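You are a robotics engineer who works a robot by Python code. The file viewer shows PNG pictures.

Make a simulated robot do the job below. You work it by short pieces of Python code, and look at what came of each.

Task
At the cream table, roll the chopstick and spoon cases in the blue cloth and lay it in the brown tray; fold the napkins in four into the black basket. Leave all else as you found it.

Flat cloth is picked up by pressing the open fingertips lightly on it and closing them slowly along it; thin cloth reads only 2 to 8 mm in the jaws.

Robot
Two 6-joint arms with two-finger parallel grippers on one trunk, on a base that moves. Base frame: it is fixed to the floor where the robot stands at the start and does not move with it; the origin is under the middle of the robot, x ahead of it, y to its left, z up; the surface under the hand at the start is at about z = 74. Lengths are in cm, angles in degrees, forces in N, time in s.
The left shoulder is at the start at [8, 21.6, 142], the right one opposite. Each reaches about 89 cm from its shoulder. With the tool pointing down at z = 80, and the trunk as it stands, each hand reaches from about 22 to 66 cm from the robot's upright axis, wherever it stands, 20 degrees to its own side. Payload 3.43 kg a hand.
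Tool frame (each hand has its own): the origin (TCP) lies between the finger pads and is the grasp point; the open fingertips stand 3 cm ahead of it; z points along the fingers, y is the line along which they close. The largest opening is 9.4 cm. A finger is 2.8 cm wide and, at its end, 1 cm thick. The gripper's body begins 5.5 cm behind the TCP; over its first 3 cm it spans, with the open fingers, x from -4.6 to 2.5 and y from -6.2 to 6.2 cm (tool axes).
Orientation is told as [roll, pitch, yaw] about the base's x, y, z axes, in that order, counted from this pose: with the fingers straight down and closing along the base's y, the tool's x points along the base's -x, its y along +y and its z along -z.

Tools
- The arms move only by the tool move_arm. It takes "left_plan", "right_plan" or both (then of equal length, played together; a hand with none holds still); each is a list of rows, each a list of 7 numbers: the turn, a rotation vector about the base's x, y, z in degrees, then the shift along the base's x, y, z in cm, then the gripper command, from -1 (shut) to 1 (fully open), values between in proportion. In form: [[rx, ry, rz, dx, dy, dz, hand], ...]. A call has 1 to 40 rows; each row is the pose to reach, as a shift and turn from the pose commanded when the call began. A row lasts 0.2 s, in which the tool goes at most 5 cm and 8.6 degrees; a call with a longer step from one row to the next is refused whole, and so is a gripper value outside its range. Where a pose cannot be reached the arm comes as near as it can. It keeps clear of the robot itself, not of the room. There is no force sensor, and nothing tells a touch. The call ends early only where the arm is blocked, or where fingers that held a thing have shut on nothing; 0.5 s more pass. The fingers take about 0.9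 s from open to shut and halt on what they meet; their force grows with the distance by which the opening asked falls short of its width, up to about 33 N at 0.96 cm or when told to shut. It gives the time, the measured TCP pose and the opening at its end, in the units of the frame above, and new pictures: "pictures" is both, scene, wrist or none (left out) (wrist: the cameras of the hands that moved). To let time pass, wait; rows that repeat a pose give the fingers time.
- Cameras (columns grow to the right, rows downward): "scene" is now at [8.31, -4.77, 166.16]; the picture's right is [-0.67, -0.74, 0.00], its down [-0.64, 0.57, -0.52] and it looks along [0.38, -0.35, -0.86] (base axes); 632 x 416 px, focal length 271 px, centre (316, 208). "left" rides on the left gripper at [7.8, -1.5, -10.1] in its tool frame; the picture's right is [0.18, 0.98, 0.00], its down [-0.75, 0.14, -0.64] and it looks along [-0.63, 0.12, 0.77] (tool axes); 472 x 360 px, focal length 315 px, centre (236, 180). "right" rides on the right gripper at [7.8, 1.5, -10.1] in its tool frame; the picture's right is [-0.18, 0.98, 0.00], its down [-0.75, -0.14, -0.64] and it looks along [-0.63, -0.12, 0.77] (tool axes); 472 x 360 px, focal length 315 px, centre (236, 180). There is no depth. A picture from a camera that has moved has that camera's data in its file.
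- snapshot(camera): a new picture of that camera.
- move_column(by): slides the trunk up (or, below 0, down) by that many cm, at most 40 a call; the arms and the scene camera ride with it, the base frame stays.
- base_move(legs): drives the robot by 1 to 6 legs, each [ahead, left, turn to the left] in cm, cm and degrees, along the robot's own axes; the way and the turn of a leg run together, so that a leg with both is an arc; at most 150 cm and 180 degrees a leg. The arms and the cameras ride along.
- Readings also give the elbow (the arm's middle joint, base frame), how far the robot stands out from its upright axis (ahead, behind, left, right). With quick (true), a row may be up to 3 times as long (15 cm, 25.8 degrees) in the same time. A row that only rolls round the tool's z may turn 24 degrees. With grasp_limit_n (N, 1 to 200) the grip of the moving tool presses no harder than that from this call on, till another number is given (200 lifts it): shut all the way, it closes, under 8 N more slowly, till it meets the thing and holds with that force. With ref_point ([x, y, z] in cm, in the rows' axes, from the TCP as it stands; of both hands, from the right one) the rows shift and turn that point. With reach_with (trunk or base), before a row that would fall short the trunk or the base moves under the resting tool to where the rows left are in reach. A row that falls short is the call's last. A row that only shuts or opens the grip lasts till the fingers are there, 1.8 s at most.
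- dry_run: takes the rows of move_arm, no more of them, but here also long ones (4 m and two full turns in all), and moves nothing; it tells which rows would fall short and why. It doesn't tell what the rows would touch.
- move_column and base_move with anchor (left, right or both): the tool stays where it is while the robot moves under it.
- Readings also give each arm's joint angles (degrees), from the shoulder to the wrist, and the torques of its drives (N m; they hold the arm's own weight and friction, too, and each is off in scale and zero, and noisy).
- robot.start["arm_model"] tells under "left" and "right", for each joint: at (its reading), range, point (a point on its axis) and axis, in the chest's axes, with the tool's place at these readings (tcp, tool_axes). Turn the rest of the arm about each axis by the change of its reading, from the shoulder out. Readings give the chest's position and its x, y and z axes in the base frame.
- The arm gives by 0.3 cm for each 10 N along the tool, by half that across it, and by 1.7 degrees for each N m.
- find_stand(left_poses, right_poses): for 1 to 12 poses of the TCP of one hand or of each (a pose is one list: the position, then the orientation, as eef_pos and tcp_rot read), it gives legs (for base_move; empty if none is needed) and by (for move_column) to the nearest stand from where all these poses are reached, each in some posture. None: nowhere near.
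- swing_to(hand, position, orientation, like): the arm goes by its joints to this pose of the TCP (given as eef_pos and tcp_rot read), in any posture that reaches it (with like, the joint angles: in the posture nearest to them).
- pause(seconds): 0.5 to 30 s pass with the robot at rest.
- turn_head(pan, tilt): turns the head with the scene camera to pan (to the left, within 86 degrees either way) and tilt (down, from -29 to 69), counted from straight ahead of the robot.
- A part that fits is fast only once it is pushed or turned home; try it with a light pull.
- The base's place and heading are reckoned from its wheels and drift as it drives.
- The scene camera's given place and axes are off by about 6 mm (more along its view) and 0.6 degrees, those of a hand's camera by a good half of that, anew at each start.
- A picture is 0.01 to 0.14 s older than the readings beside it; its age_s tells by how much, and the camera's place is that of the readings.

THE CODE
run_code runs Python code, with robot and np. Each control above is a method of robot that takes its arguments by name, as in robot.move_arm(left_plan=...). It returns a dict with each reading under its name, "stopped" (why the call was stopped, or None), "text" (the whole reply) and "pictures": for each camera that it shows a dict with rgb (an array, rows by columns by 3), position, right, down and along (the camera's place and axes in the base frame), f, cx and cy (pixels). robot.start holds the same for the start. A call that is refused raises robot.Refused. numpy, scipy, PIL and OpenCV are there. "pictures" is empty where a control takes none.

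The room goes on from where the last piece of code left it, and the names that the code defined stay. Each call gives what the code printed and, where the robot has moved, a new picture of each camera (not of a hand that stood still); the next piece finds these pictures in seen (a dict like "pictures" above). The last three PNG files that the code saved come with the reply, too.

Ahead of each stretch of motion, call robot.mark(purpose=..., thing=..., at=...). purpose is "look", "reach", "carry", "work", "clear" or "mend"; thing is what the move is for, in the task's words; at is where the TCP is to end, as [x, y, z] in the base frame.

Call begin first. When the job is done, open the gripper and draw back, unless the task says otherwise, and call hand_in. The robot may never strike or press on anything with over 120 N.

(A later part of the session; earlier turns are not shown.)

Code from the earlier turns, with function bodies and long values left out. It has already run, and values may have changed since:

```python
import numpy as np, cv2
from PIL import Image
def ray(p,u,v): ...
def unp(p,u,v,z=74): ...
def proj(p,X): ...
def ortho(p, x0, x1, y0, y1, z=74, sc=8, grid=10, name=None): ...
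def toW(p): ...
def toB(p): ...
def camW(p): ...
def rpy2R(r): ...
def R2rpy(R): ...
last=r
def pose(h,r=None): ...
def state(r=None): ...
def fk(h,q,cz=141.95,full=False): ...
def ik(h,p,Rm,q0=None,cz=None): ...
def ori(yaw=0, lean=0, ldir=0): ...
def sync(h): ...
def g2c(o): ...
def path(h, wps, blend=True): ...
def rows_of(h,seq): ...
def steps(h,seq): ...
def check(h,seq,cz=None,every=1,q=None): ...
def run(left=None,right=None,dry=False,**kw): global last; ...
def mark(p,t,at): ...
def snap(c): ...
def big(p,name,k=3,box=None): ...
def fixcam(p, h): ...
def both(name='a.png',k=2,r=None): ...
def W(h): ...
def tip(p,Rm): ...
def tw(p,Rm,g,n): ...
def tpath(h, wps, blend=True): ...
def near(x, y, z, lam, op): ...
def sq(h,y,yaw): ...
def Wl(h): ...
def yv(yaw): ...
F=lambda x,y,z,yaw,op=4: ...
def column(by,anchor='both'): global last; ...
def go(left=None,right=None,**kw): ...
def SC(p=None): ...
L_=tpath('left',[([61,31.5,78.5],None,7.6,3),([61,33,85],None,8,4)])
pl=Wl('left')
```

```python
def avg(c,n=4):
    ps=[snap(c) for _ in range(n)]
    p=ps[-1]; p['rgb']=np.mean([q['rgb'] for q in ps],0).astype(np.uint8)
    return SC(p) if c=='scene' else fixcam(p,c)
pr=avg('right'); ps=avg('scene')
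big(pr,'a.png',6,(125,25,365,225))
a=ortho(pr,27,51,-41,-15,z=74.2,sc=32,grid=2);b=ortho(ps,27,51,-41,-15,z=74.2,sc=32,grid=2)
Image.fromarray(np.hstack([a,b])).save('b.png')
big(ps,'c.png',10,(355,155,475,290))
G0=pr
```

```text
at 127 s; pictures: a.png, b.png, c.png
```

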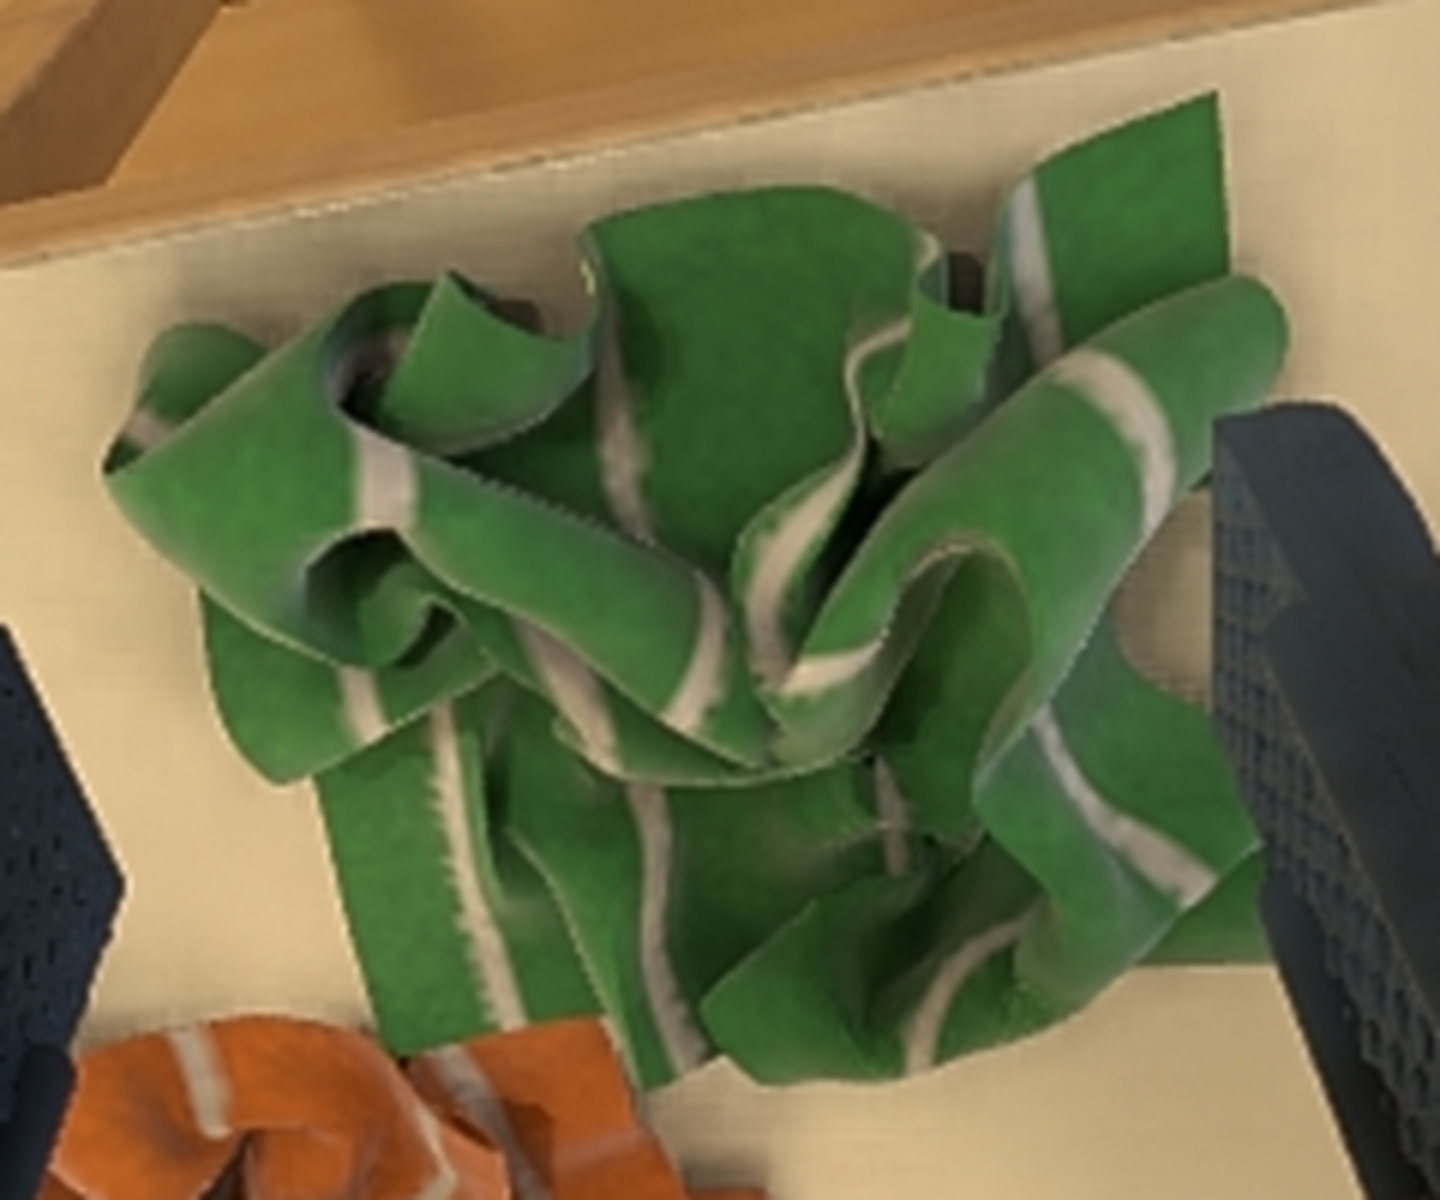

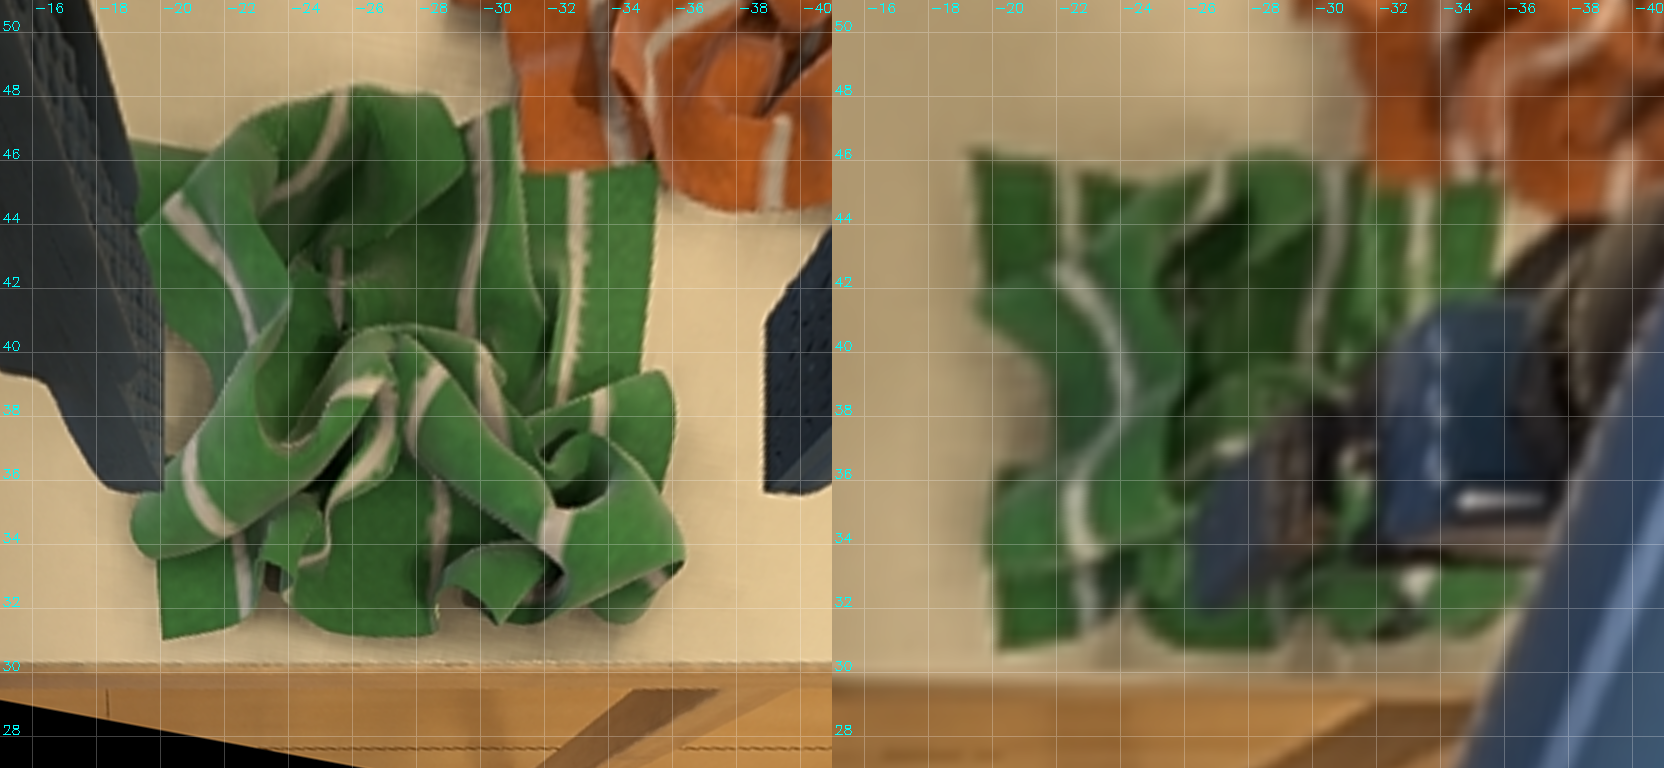

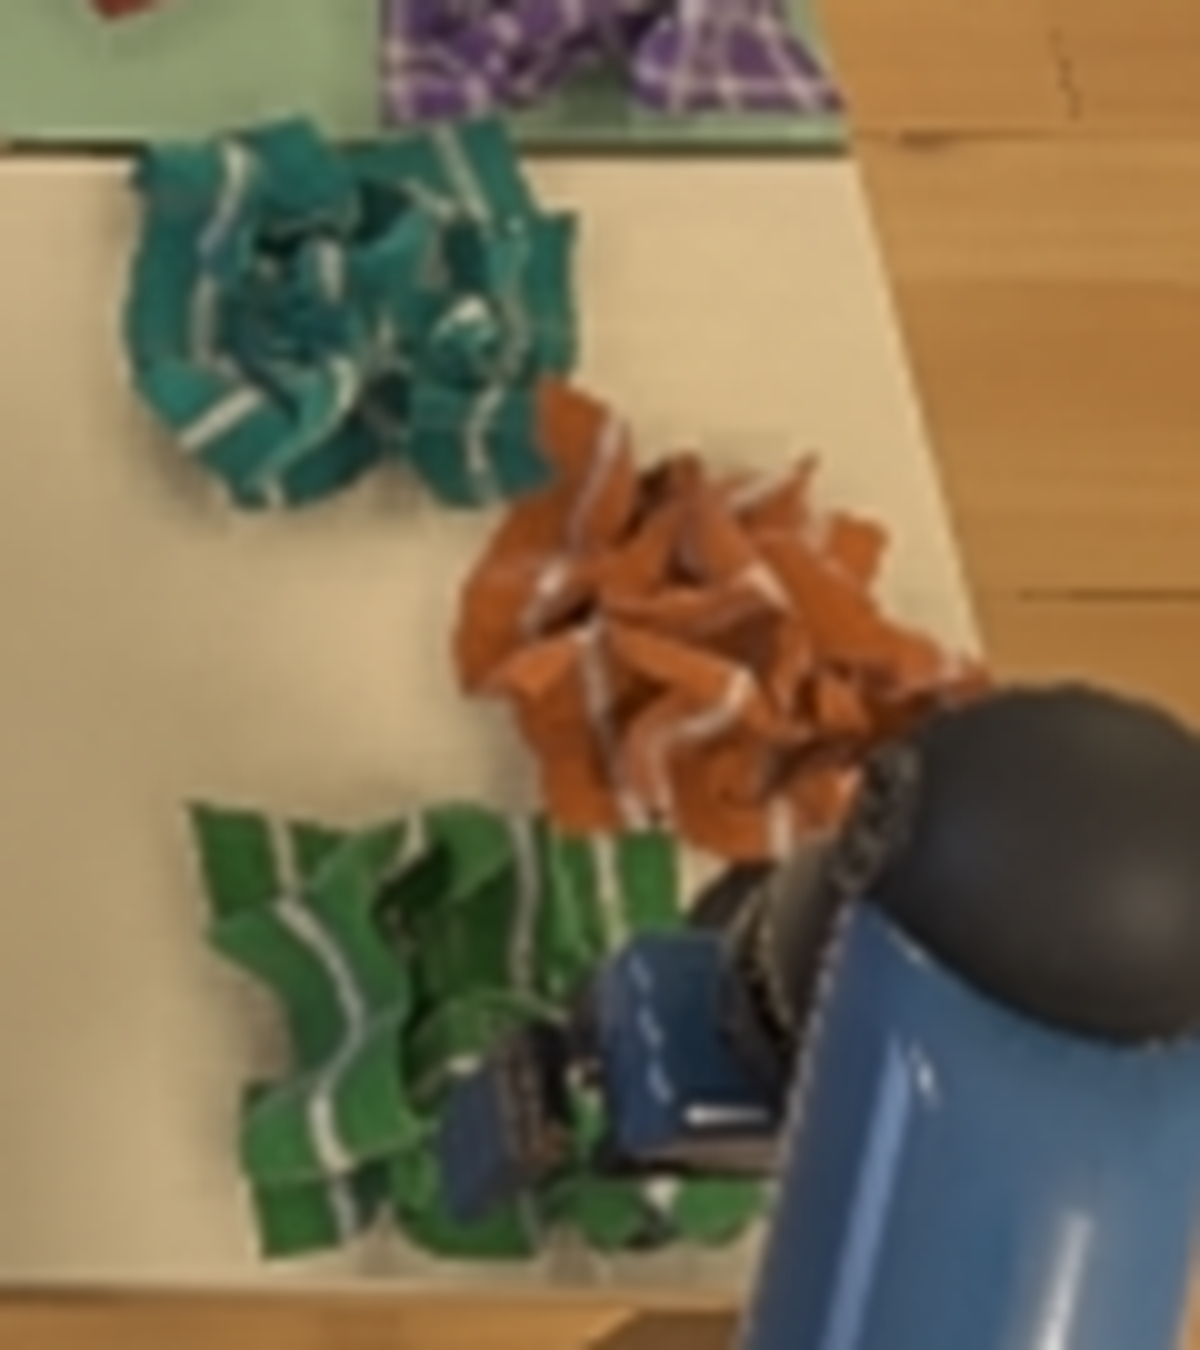

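```python
sync('left');sync('right')
mark('reach','green napkin corner',[44.6,-19.7,82])
L_=tpath('left',[([52,4,86],ori(-90),5,8),([45.2,-17.3,81.5],None,2.9,6),([44.6,-19.6,79],None,2.9,3)])
go(left=L_,pictures='wrist')
pl=avg('left',2)
big(pl,'a.png',2)
ortho(pl,36,52,-28,-12,z=74.2,sc=45,grid=1,name='b.png');
```

```text
left rows 17 max step (np.float64(4.57), np.float64(0.0)) unreachable [] q end [-48.  36.   0.  46.   0. -82. -42.]
t 131.0 {'left': ([44.6, -19.59, 81.98], 'err', [-0.0, 0.01, -0.02], 'open', 2.89)} cz 137.89
at 131 s; pictures: scene, left, a.png, b.png
```

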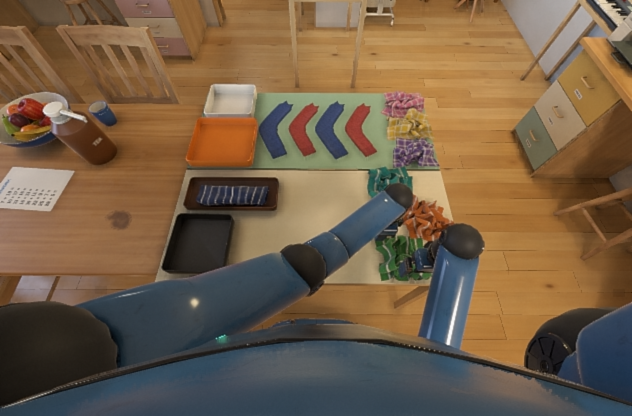

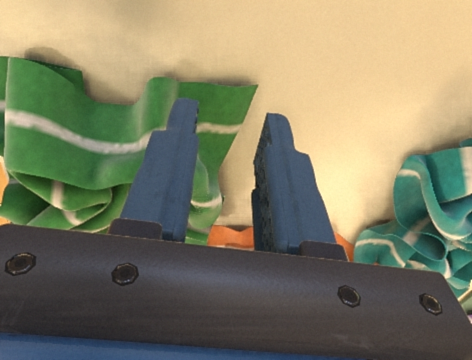

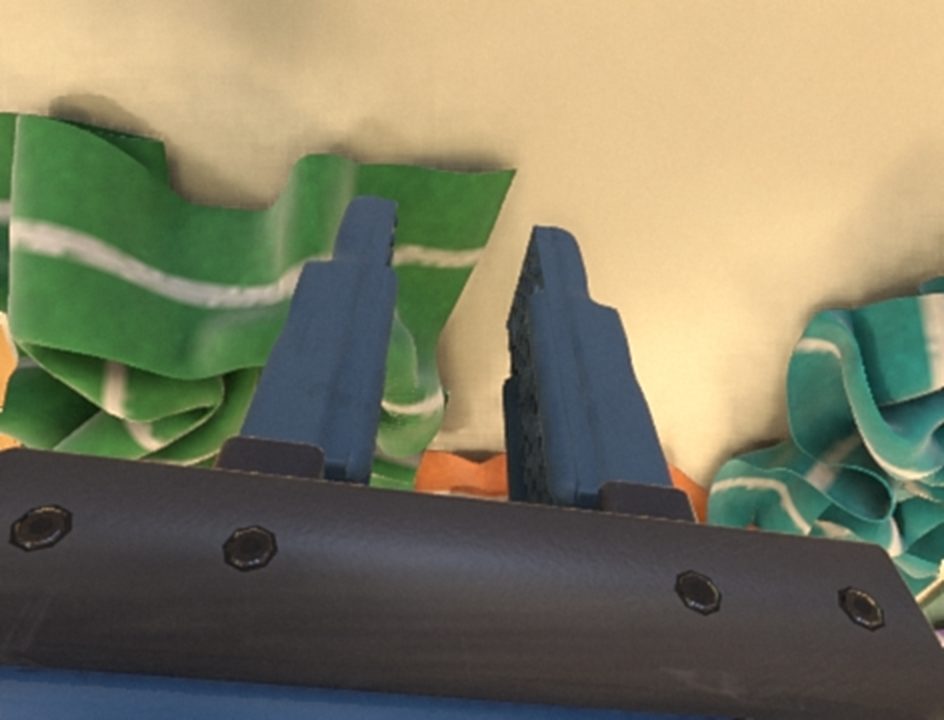

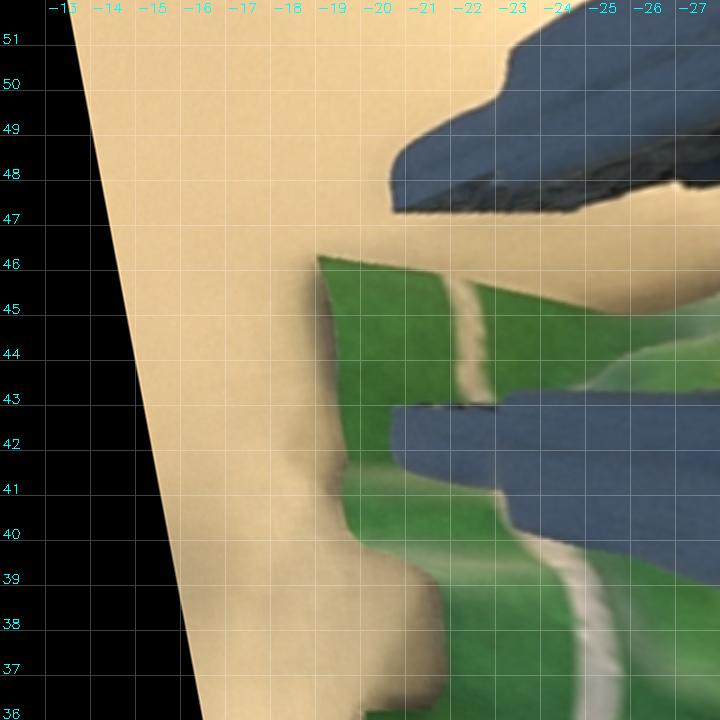

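```python
def pinch_seq(h,c,yaw,op=2.8,z=73.95,n0=4,pre=None):
    Rm=ori(yaw) if np.isscalar(yaw) else yaw
    sq=tpath(h,(pre or [])+[([c[0],c[1],z+1.2],Rm,op,n0),([c[0],c[1],z],None,op,2)])
    p=sq[-1][0]
    return sq+[(p-[0,0,.003*k],Rm,op*(1-k/7)) for k in range(1,8)]
mark('work','green napkin: pinch corner',[44.15,-19.9,77])
go(left=pinch_seq('left',(44.15,-19.95),-83),pictures='wrist')
both()
```

```text
left rows 13 max step (np.float64(1.17), np.float64(1.8)) unreachable [] q end [-49.  46.   0.  17.   0. -63. -34.]
t 136.2 {'left': ([44.24, -20.09, 77.12], 'err', [0.09, -0.14, 0.19], 'open', 0.15)} cz 137.97
at 136 s; pictures: scene, left, a.png
```

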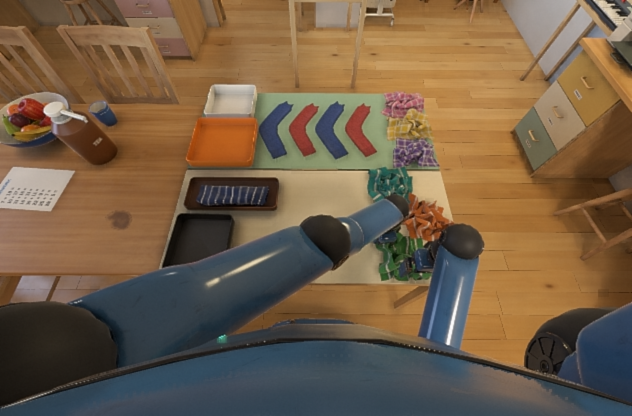

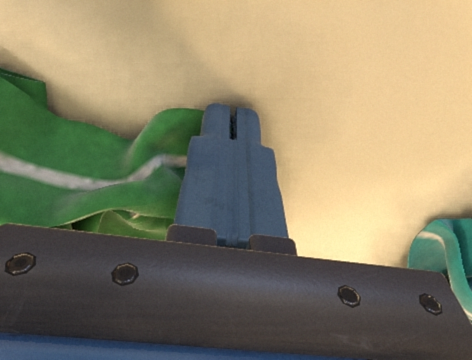

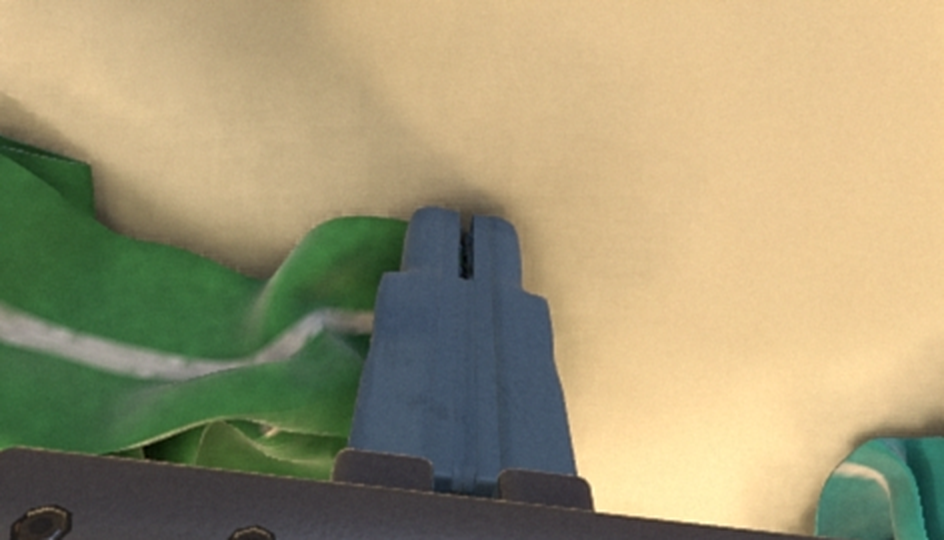

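```python
mark('work','green napkin: draw the edge out',[52,-10,82])
L_=tpath('left',[([45.2,-18.8,77],ori(-81),0,2),([52,-10,79.5],ori(-65),0,6)])
R_=tpath('right',[([32,-21.5,83],ori(-55),2.8,8)])
go(left=L_,right=R_,pictures='both')
pr=avg('right',2)
both()
ortho(pr,26,46,-30,-10,z=74.2,sc=40,grid=1,name='b.png');
ortho(SC(),25,75,-50,5,z=74.2,sc=16,grid=5,name='c.png');
```

```text
left rows 8 max step (np.float64(2.53), np.float64(2.7)) unreachable [] q end [-36.  33.   0.  51.  -0. -85. -29.]
right rows 8 max step (np.float64(0.98), np.float64(6.9)) unreachable [] q end [  -0.  -18.    0.  122.    0. -104.   55.]
t 138.5 {'left': ([52.08, -10.04, 82.51], 'err', [0.08, -0.04, 0.01], 'open', 0.11), 'right': ([32.0, -21.51, 85.99], 'err', [-0.0, -0.01, -0.01], 'open', 2.81)} cz 137.87
at 139 s; pictures: scene, right, left, a.png, b.png, c.png
```

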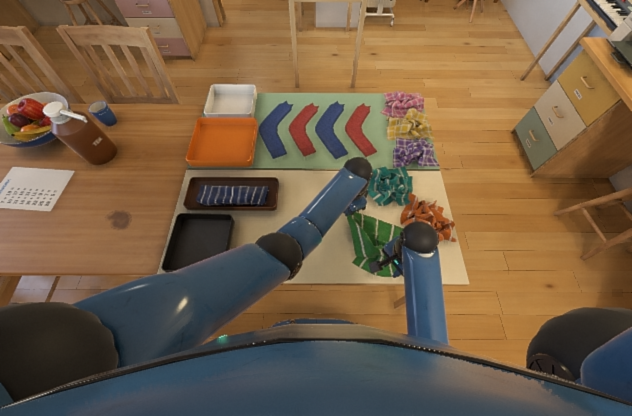

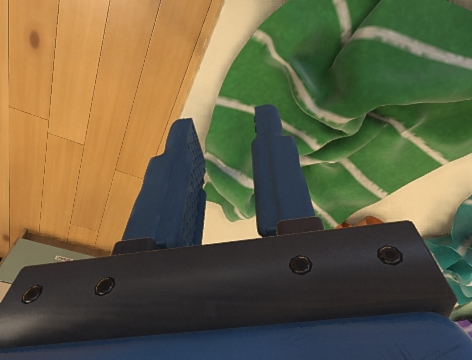

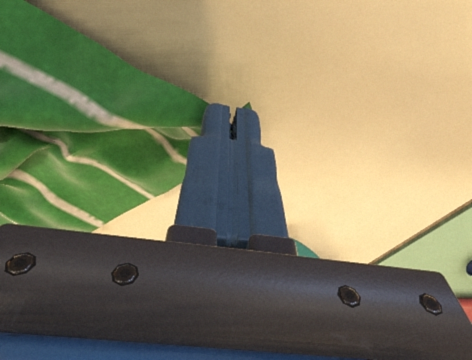

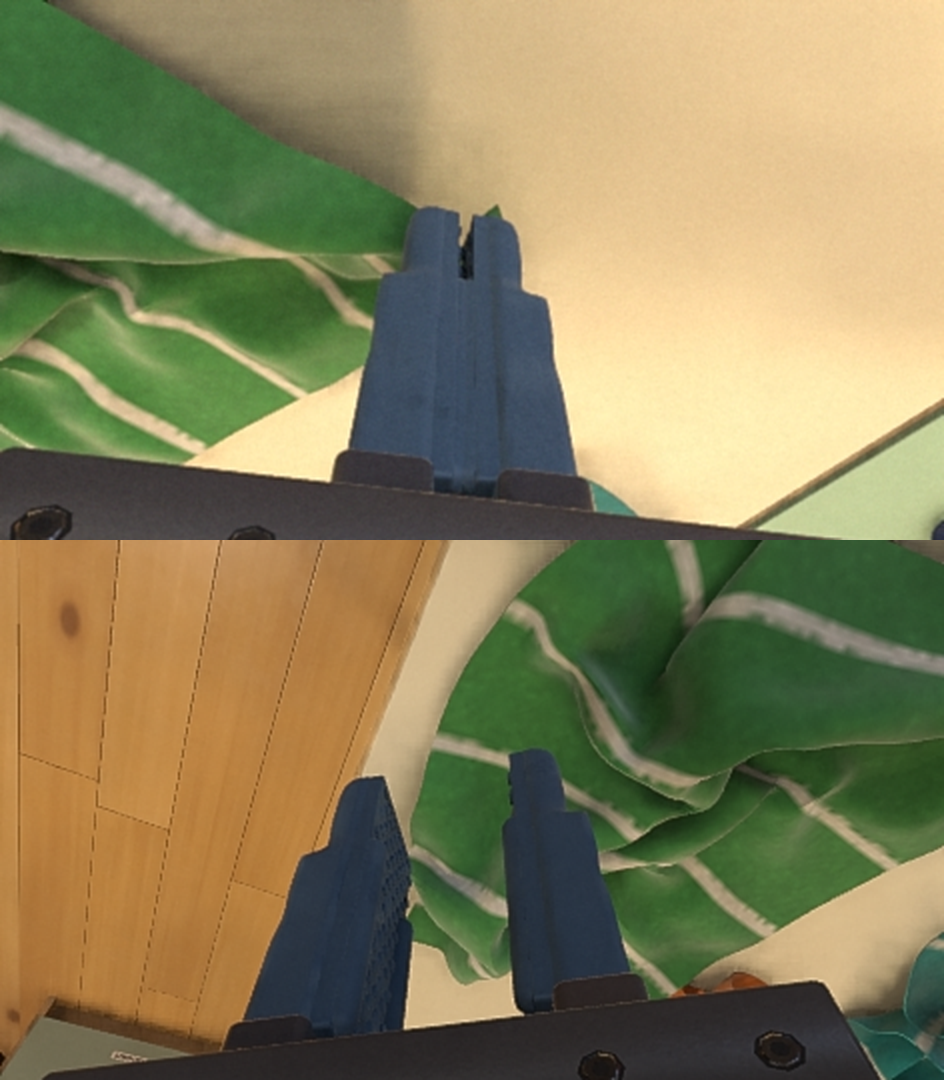

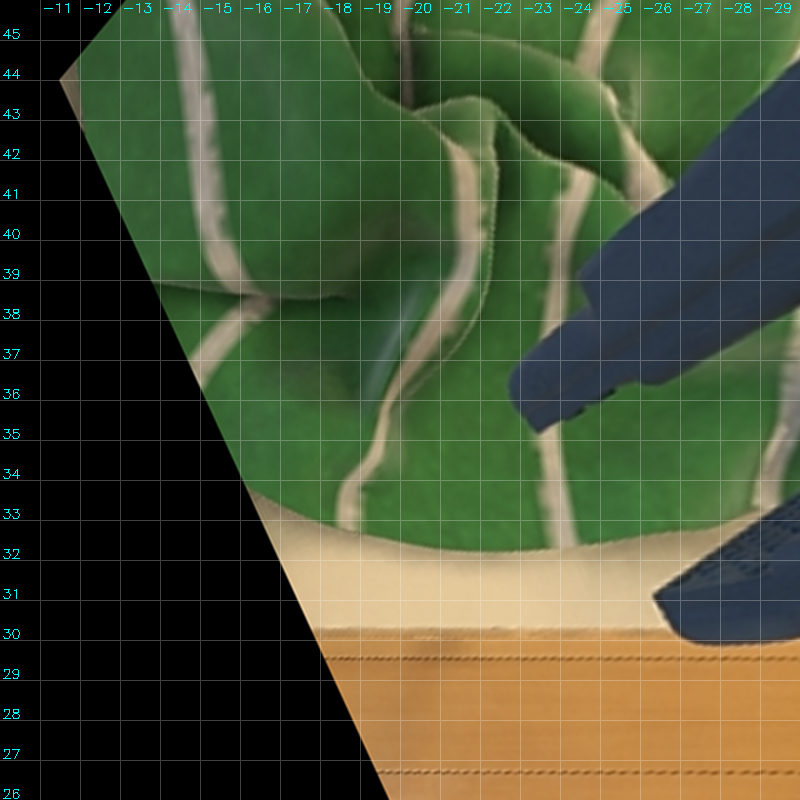

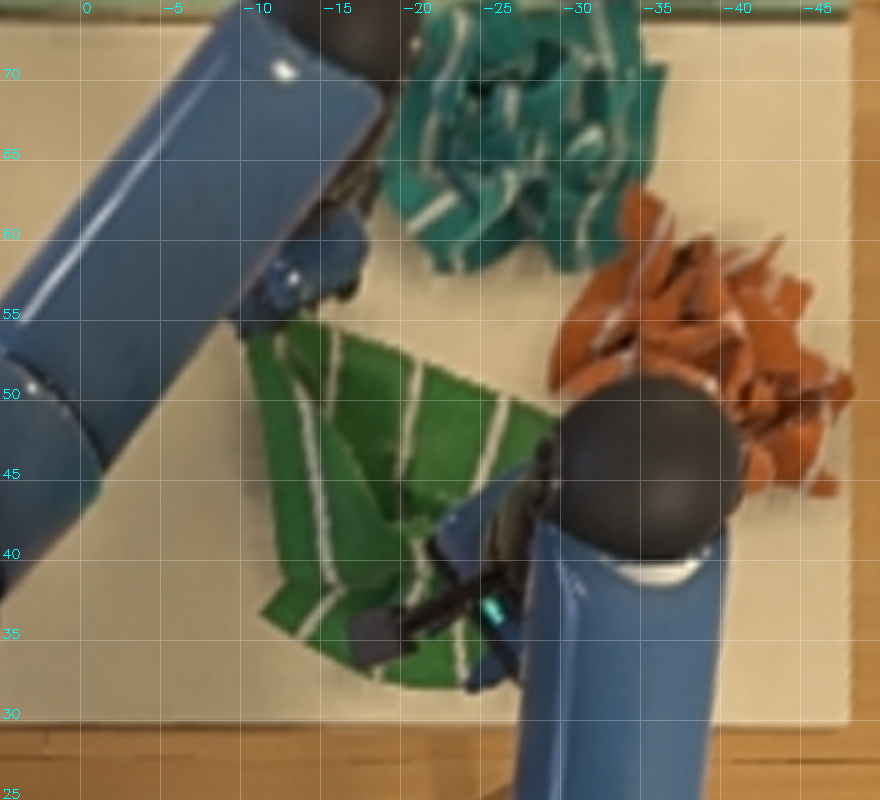

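```python
mark('reach','green napkin second corner',[35.7,-13.4,81])
R_=tpath('right',[([34.8,-15,80.5],ori(-38),2.8,4),([35.6,-13.4,78],ori(-31),2.8,3)])
go(right=R_,pictures='wrist')
pr=avg('right',2)
big(pr,'a.png',2)
ortho(pr,28,44,-22,-6,z=74.2,sc=45,grid=1,name='b.png');
```

```text
right rows 7 max step (np.float64(2.38), np.float64(4.3)) unreachable [] q end [-16. -11.   0. 107.   0. -96.  47.]
t 140.5 {'right': ([35.61, -13.45, 80.93], 'err', [0.01, -0.05, -0.07], 'open', 2.81)} cz 137.87
at 140 s; pictures: scene, right, a.png, b.png
```

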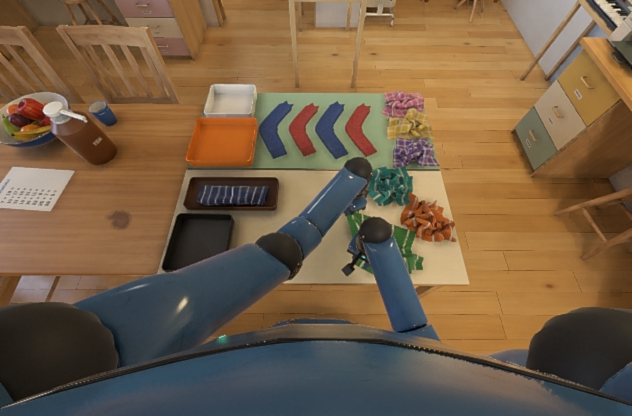

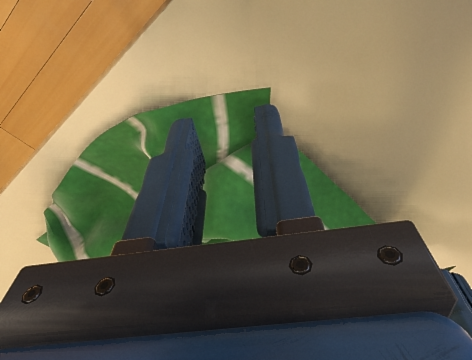

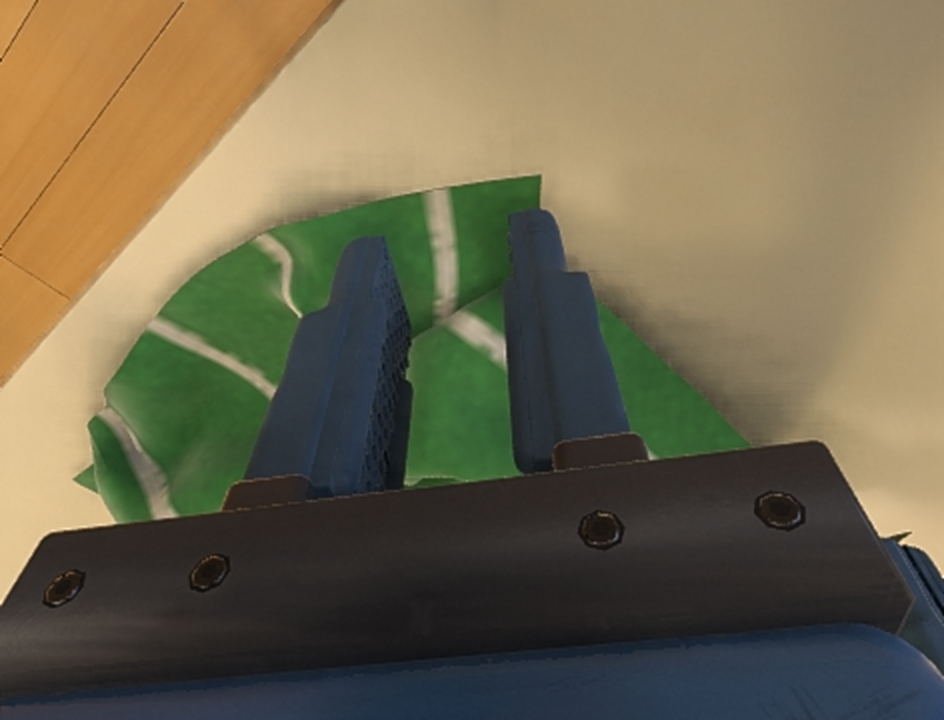

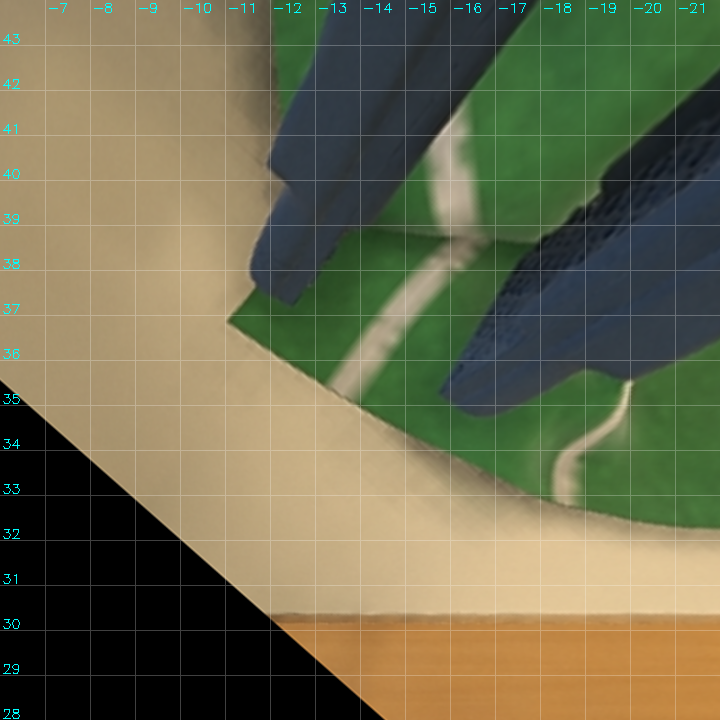

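```python
mark('work','green napkin: pinch second corner',[35.7,-12.9,77])
go(right=pinch_seq('right',(35.72,-12.95),-34,n0=3),pictures='wrist')
both()
for cz in (137.9,142,146,150):
  print(cz)
  for lean in (0,-15,-30,-45):
    out=[]
    for x in (28,34,40,46):
        zs=[z for z in range(84,116,2) if ik('left',tip([x,14,z],ori(0,lean)),ori(0,lean),q0=[-20,0,0,110,0,-90,20],cz=cz)[1]<.15]
        out.append(max(zs) if zs else None)
    print('  ',lean,out)
```

```text
right rows 12 max step (np.float64(1.12), np.float64(1.0)) unreachable [] q end [-17. -10.   0.  99.   0. -89.  51.]
t 144.9 {'right': ([35.78, -12.89, 77.14], 'err', [0.06, 0.06, 0.21], 'open', 0.15)} cz 137.87
137.9
   0 [88, 88, 88, 88]
   -15 [92, 96, 96, 96]
   -30 [92, 96, 102, 104]
   -45 [96, 96, 100, 106]
142
   0 [92, 92, 92, 92]
   -15 [96, 100, 100, 100]
   -30 [96, 100, 106, 108]
   -45 [100, 100, 104, 110]
146
   0 [96, 96, 96, 96]
   -15 [100, 104, 104, 104]
   -30 [100, 104, 110, 112]
   -45 [104, 104, 108, 114]
150
   0 [100, 100, 100, 100]
   -15 [104, 108, 108, 108]
   -30 [104, 108, 114, 114]
   -45 [108, 108, 112, 114]
at 145 s; pictures: scene, right, a.png
```

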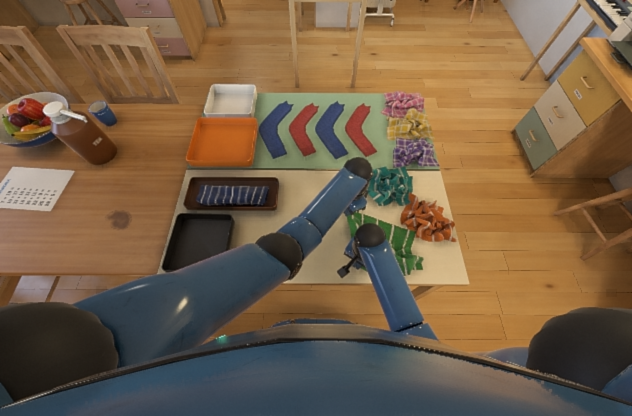

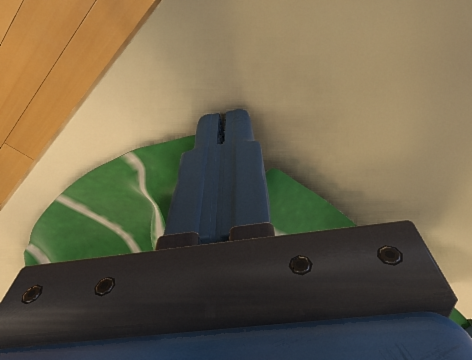

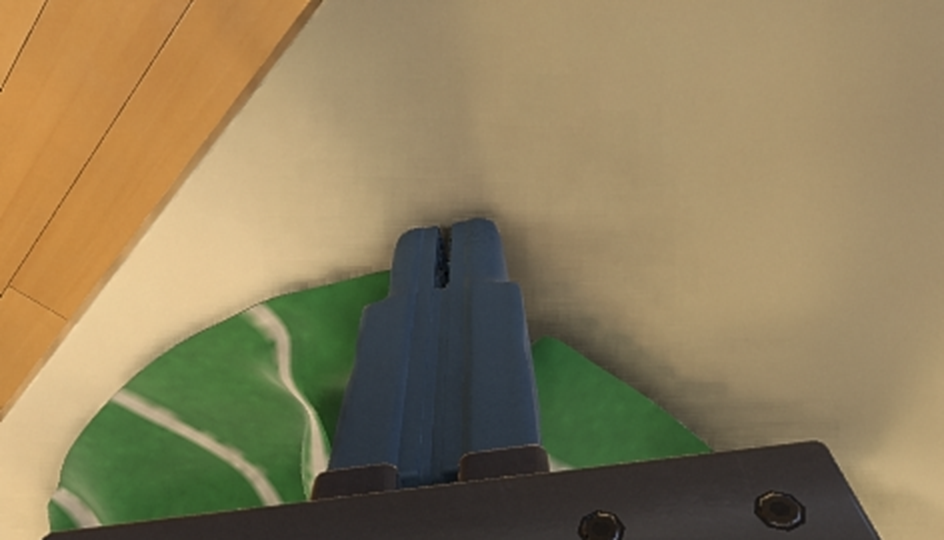

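```python
mark('work','green napkin: lift and spread',[38.5,13,107])
column(5,anchor=None)
L_=tpath('left',[([48,1,93],ori(-35,-14),0,8),([40,13,104.5],ori(0,-30),0,9)])
R_=tpath('right',[([36.5,-11.5,89.5],ori(24,-14),0,8),([40,-9,102],ori(90,-30),0,9)])
print([round(np.linalg.norm((a[0]+3*a[1][:,2])-(b[0]+3*b[1][:,2])),1) for a,b in zip(L_,R_)])
go(left=L_,right=R_,pictures='both')
both()
big(avg('scene',2),'b.png',6,(220,150,420,320))
```

```text
column [8.47, -31.94, 142.85] None [array([ 0.12, -0.04,  4.92]), array([ 0.09, -0.02,  4.96])]
[np.float64(17.3), np.float64(17.1), np.float64(17.0), np.float64(16.9), np.float64(16.9), np.float64(17.0), np.float64(17.1), np.float64(17.3), np.float64(17.6), np.float64(17.9), np.float64(18.2), np.float64(18.6), np.float64(19.1), np.float64(19.7), np.float64(20.4), np.float64(21.2), np.float64(22.1)]
left rows 17 max step (np.float64(2.18), np.float64(4.3)) unreachable [] q end [ -23.  -13.    0.  144.  -12. -103.   17.]
right rows 17 max step (np.float64(1.48), np.float64(7.5)) unreachable [] q end [ -32.  -12.    0.  138.  -15. -100.  -64.]
t 150.1 {'left': ([38.44, 13.04, 107.17], 'err', [-0.06, 0.04, 0.07], 'open', 0.11), 'right': ([38.4, -9.01, 104.65], 'err', [-0.1, -0.01, 0.05], 'open', 0.15)} cz 142.85
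at 151 s; pictures: scene, right, left, a.png, b.png
```

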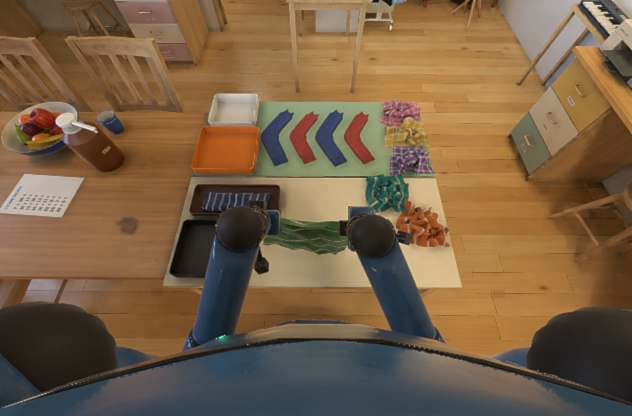

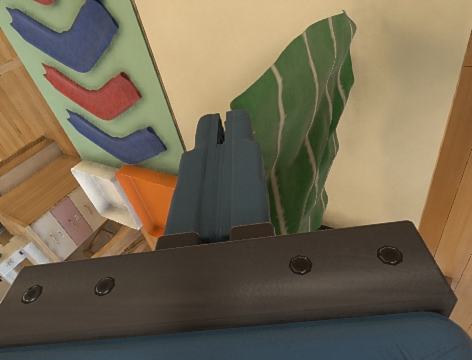

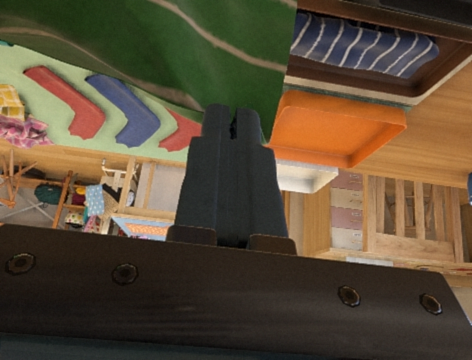

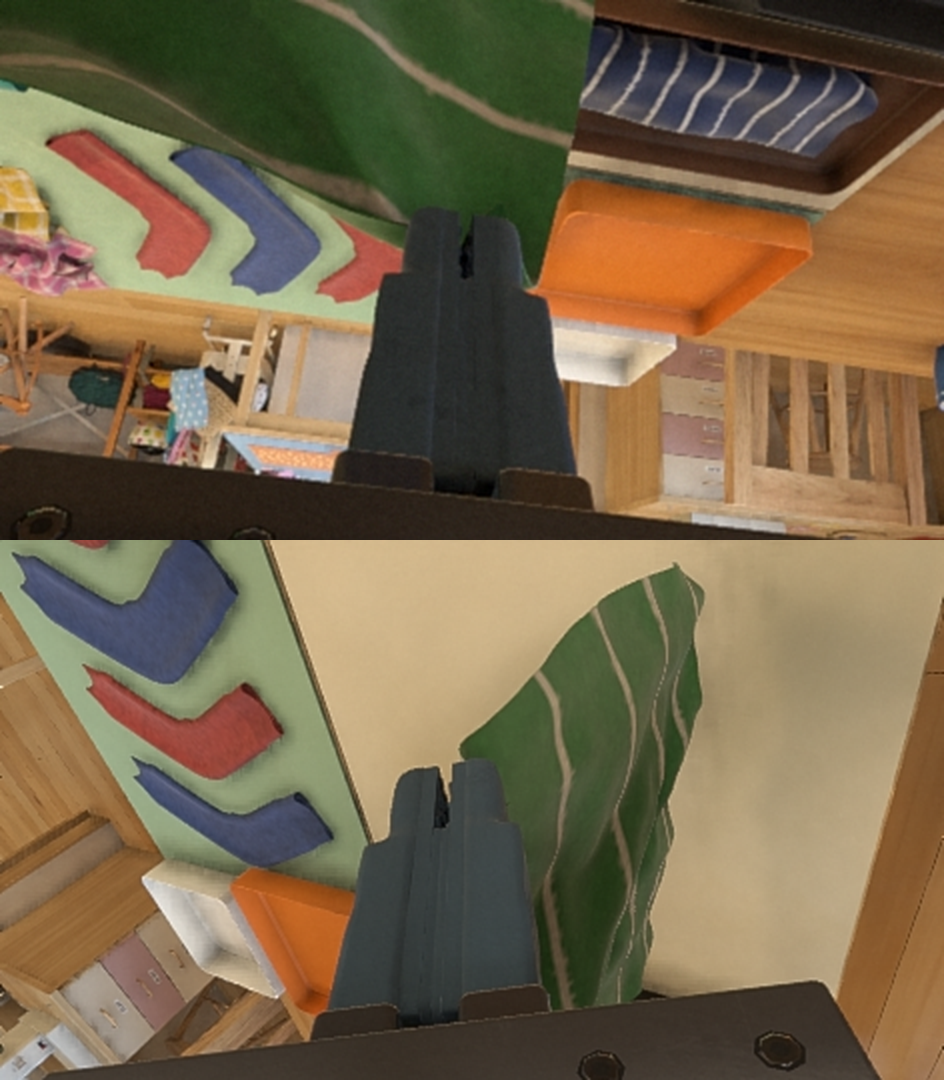

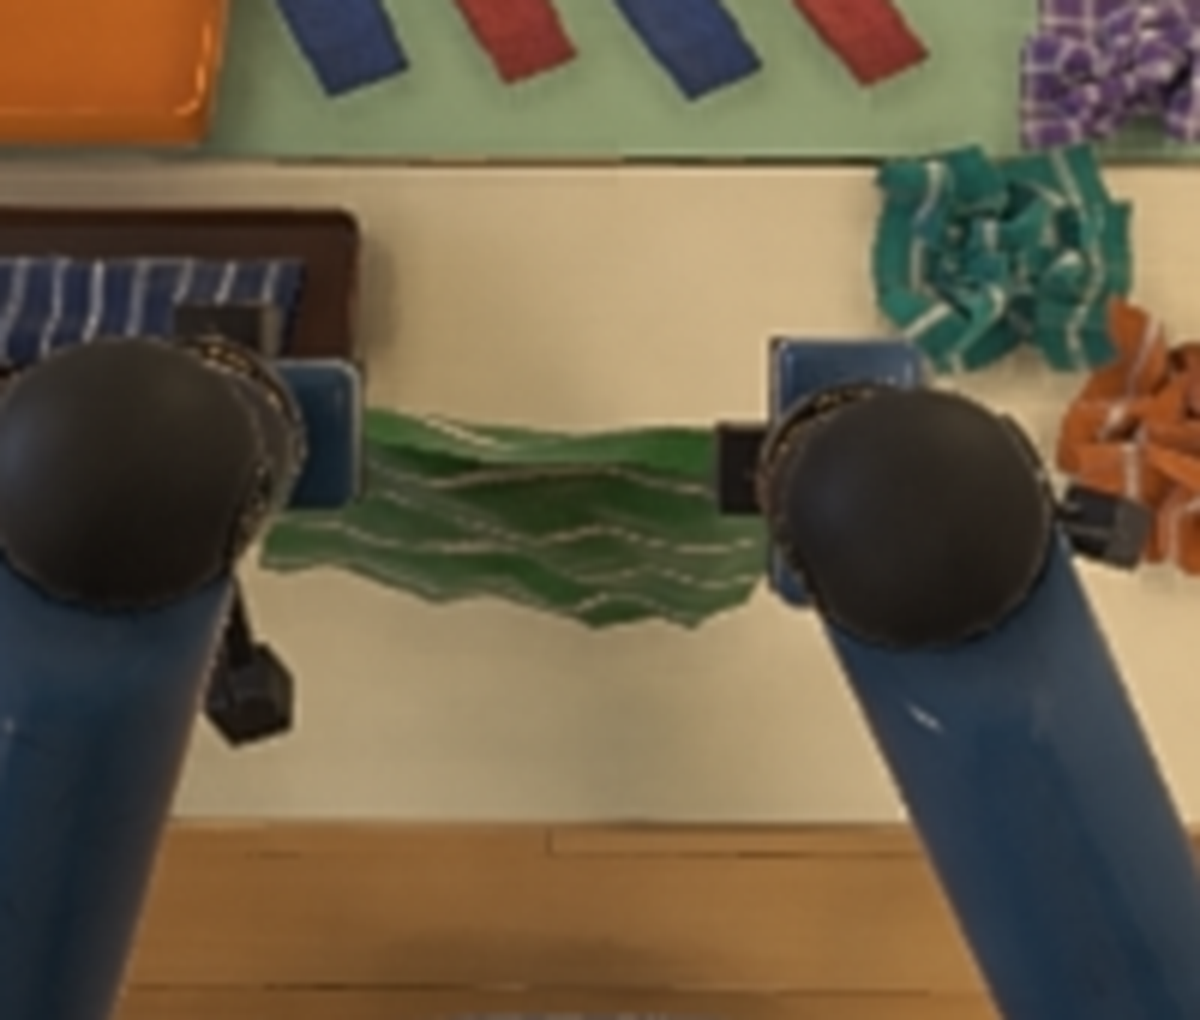

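```python
def tri(obs):
    A=np.zeros((3,3));b=np.zeros(3)
    for p,u,v in obs:
        d=ray(p,u,v);d/=np.linalg.norm(d);M=np.eye(3)-np.outer(d,d);A+=M;b+=M@p['position']
    X=np.linalg.solve(A,b)
    return np.round(X,2),[np.round(proj(p,X)-[u,v],1) for p,u,v in obs]
pr=Wl('right');ps=SC()
print(tri([(pr,338,11.5),(ps,220+752/6,150+600/6)]))
print(tri([(pr,351,27),(ps,220+695/6,150+630/6)]))
for z in (74,76,78): print(z,unp(ps,220+262/6,150+570/6,z),unp(pr,338,11.5,z))
big(pr,'a.png',4,(200,0,400,250))
```

```text
(array([40.13, -8.81, 82.28]), [array([ 2.7, -0.8]), array([-0.1, -0.7])])
(array([40.13, -6.01, 77.35]), [array([ 3.1, -1. ]), array([-0.2, -0.9])])
74 [44.5999577  19.57859485 74.        ] [42.7528633  -6.56924031 74.        ]
76 [43.86746336 19.17019843 76.        ] [42.17390914 -7.09818661 76.        ]
78 [43.13496902 18.761802   78.        ] [41.59495497 -7.62713291 78.        ]
at 151 s; pictures: a.png
```

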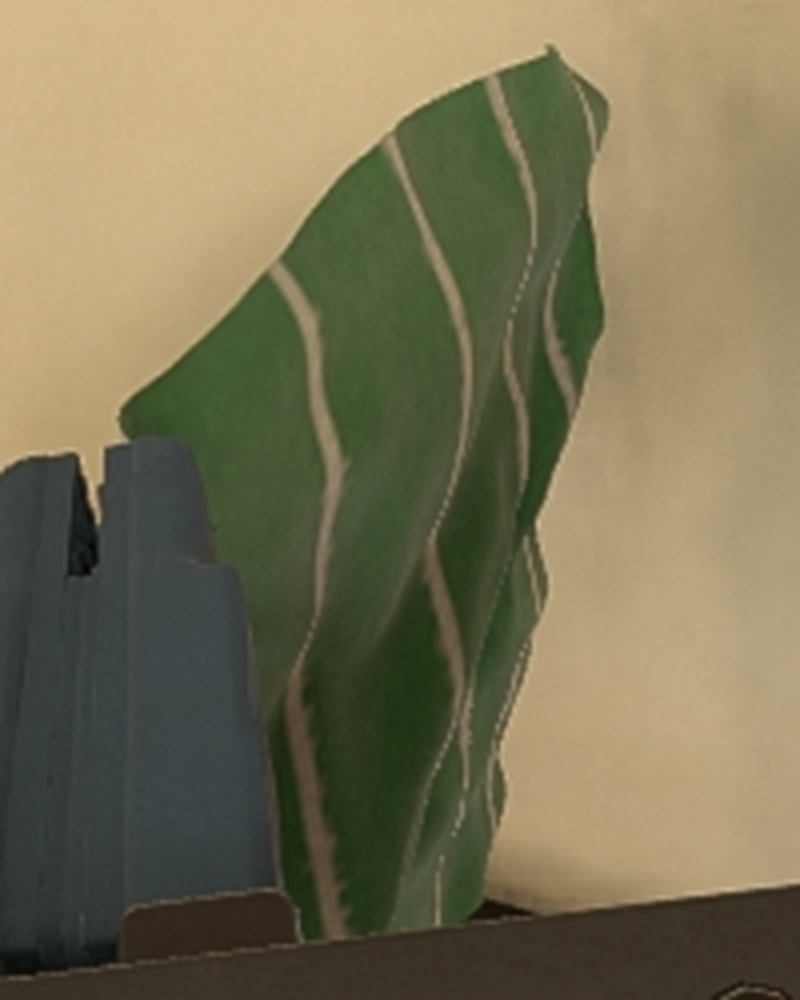

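```python
mark('work','green napkin: lay lower half',[55,11.8,91])
yl,yr=11.9,-11.2
L_=tpath('left',[([37,yl+.3,103.3],ori(0,-30),0,3),([39.5,yl,100.6],ori(0,-27),0,3),([48,yl,94.5],ori(0,-17),0,4),([56.5,yl,88.2],ori(0,-8),0,5)])
R_=tpath('right',[([37,yr+.6,101],ori(90,-30),0,3),([39.5,yr,98.3],ori(90,-27),0,3),([48,yr,92.2],ori(90,-17),0,4),([56.5,yr,85.9],ori(90,-8),0,5)])
go(left=L_,right=R_,pictures='both')
both()
ortho(SC(avg('scene',2)) if 0 else avg('scene',2),30,70,-22,22,z=74.2,sc=22,grid=2,name='b.png');
```

```text
left rows 15 max step (np.float64(3.03), np.float64(2.5)) unreachable [] q end [-12.  17.   0.  83.  -2. -93.  12.]
right rows 15 max step (np.float64(3.03), np.float64(2.5)) unreachable [] q end [-13.  18.   0.  79.  -2. -88. -77.]
t 155.4 {'left': ([56.06, 11.97, 91.18], 'err', [-0.02, 0.07, 0.01], 'open', 0.11), 'right': ([56.11, -11.13, 88.8], 'err', [0.03, 0.07, -0.07], 'open', 0.15)} cz 142.84
at 155 s; pictures: scene, right, left, a.png, b.png
```

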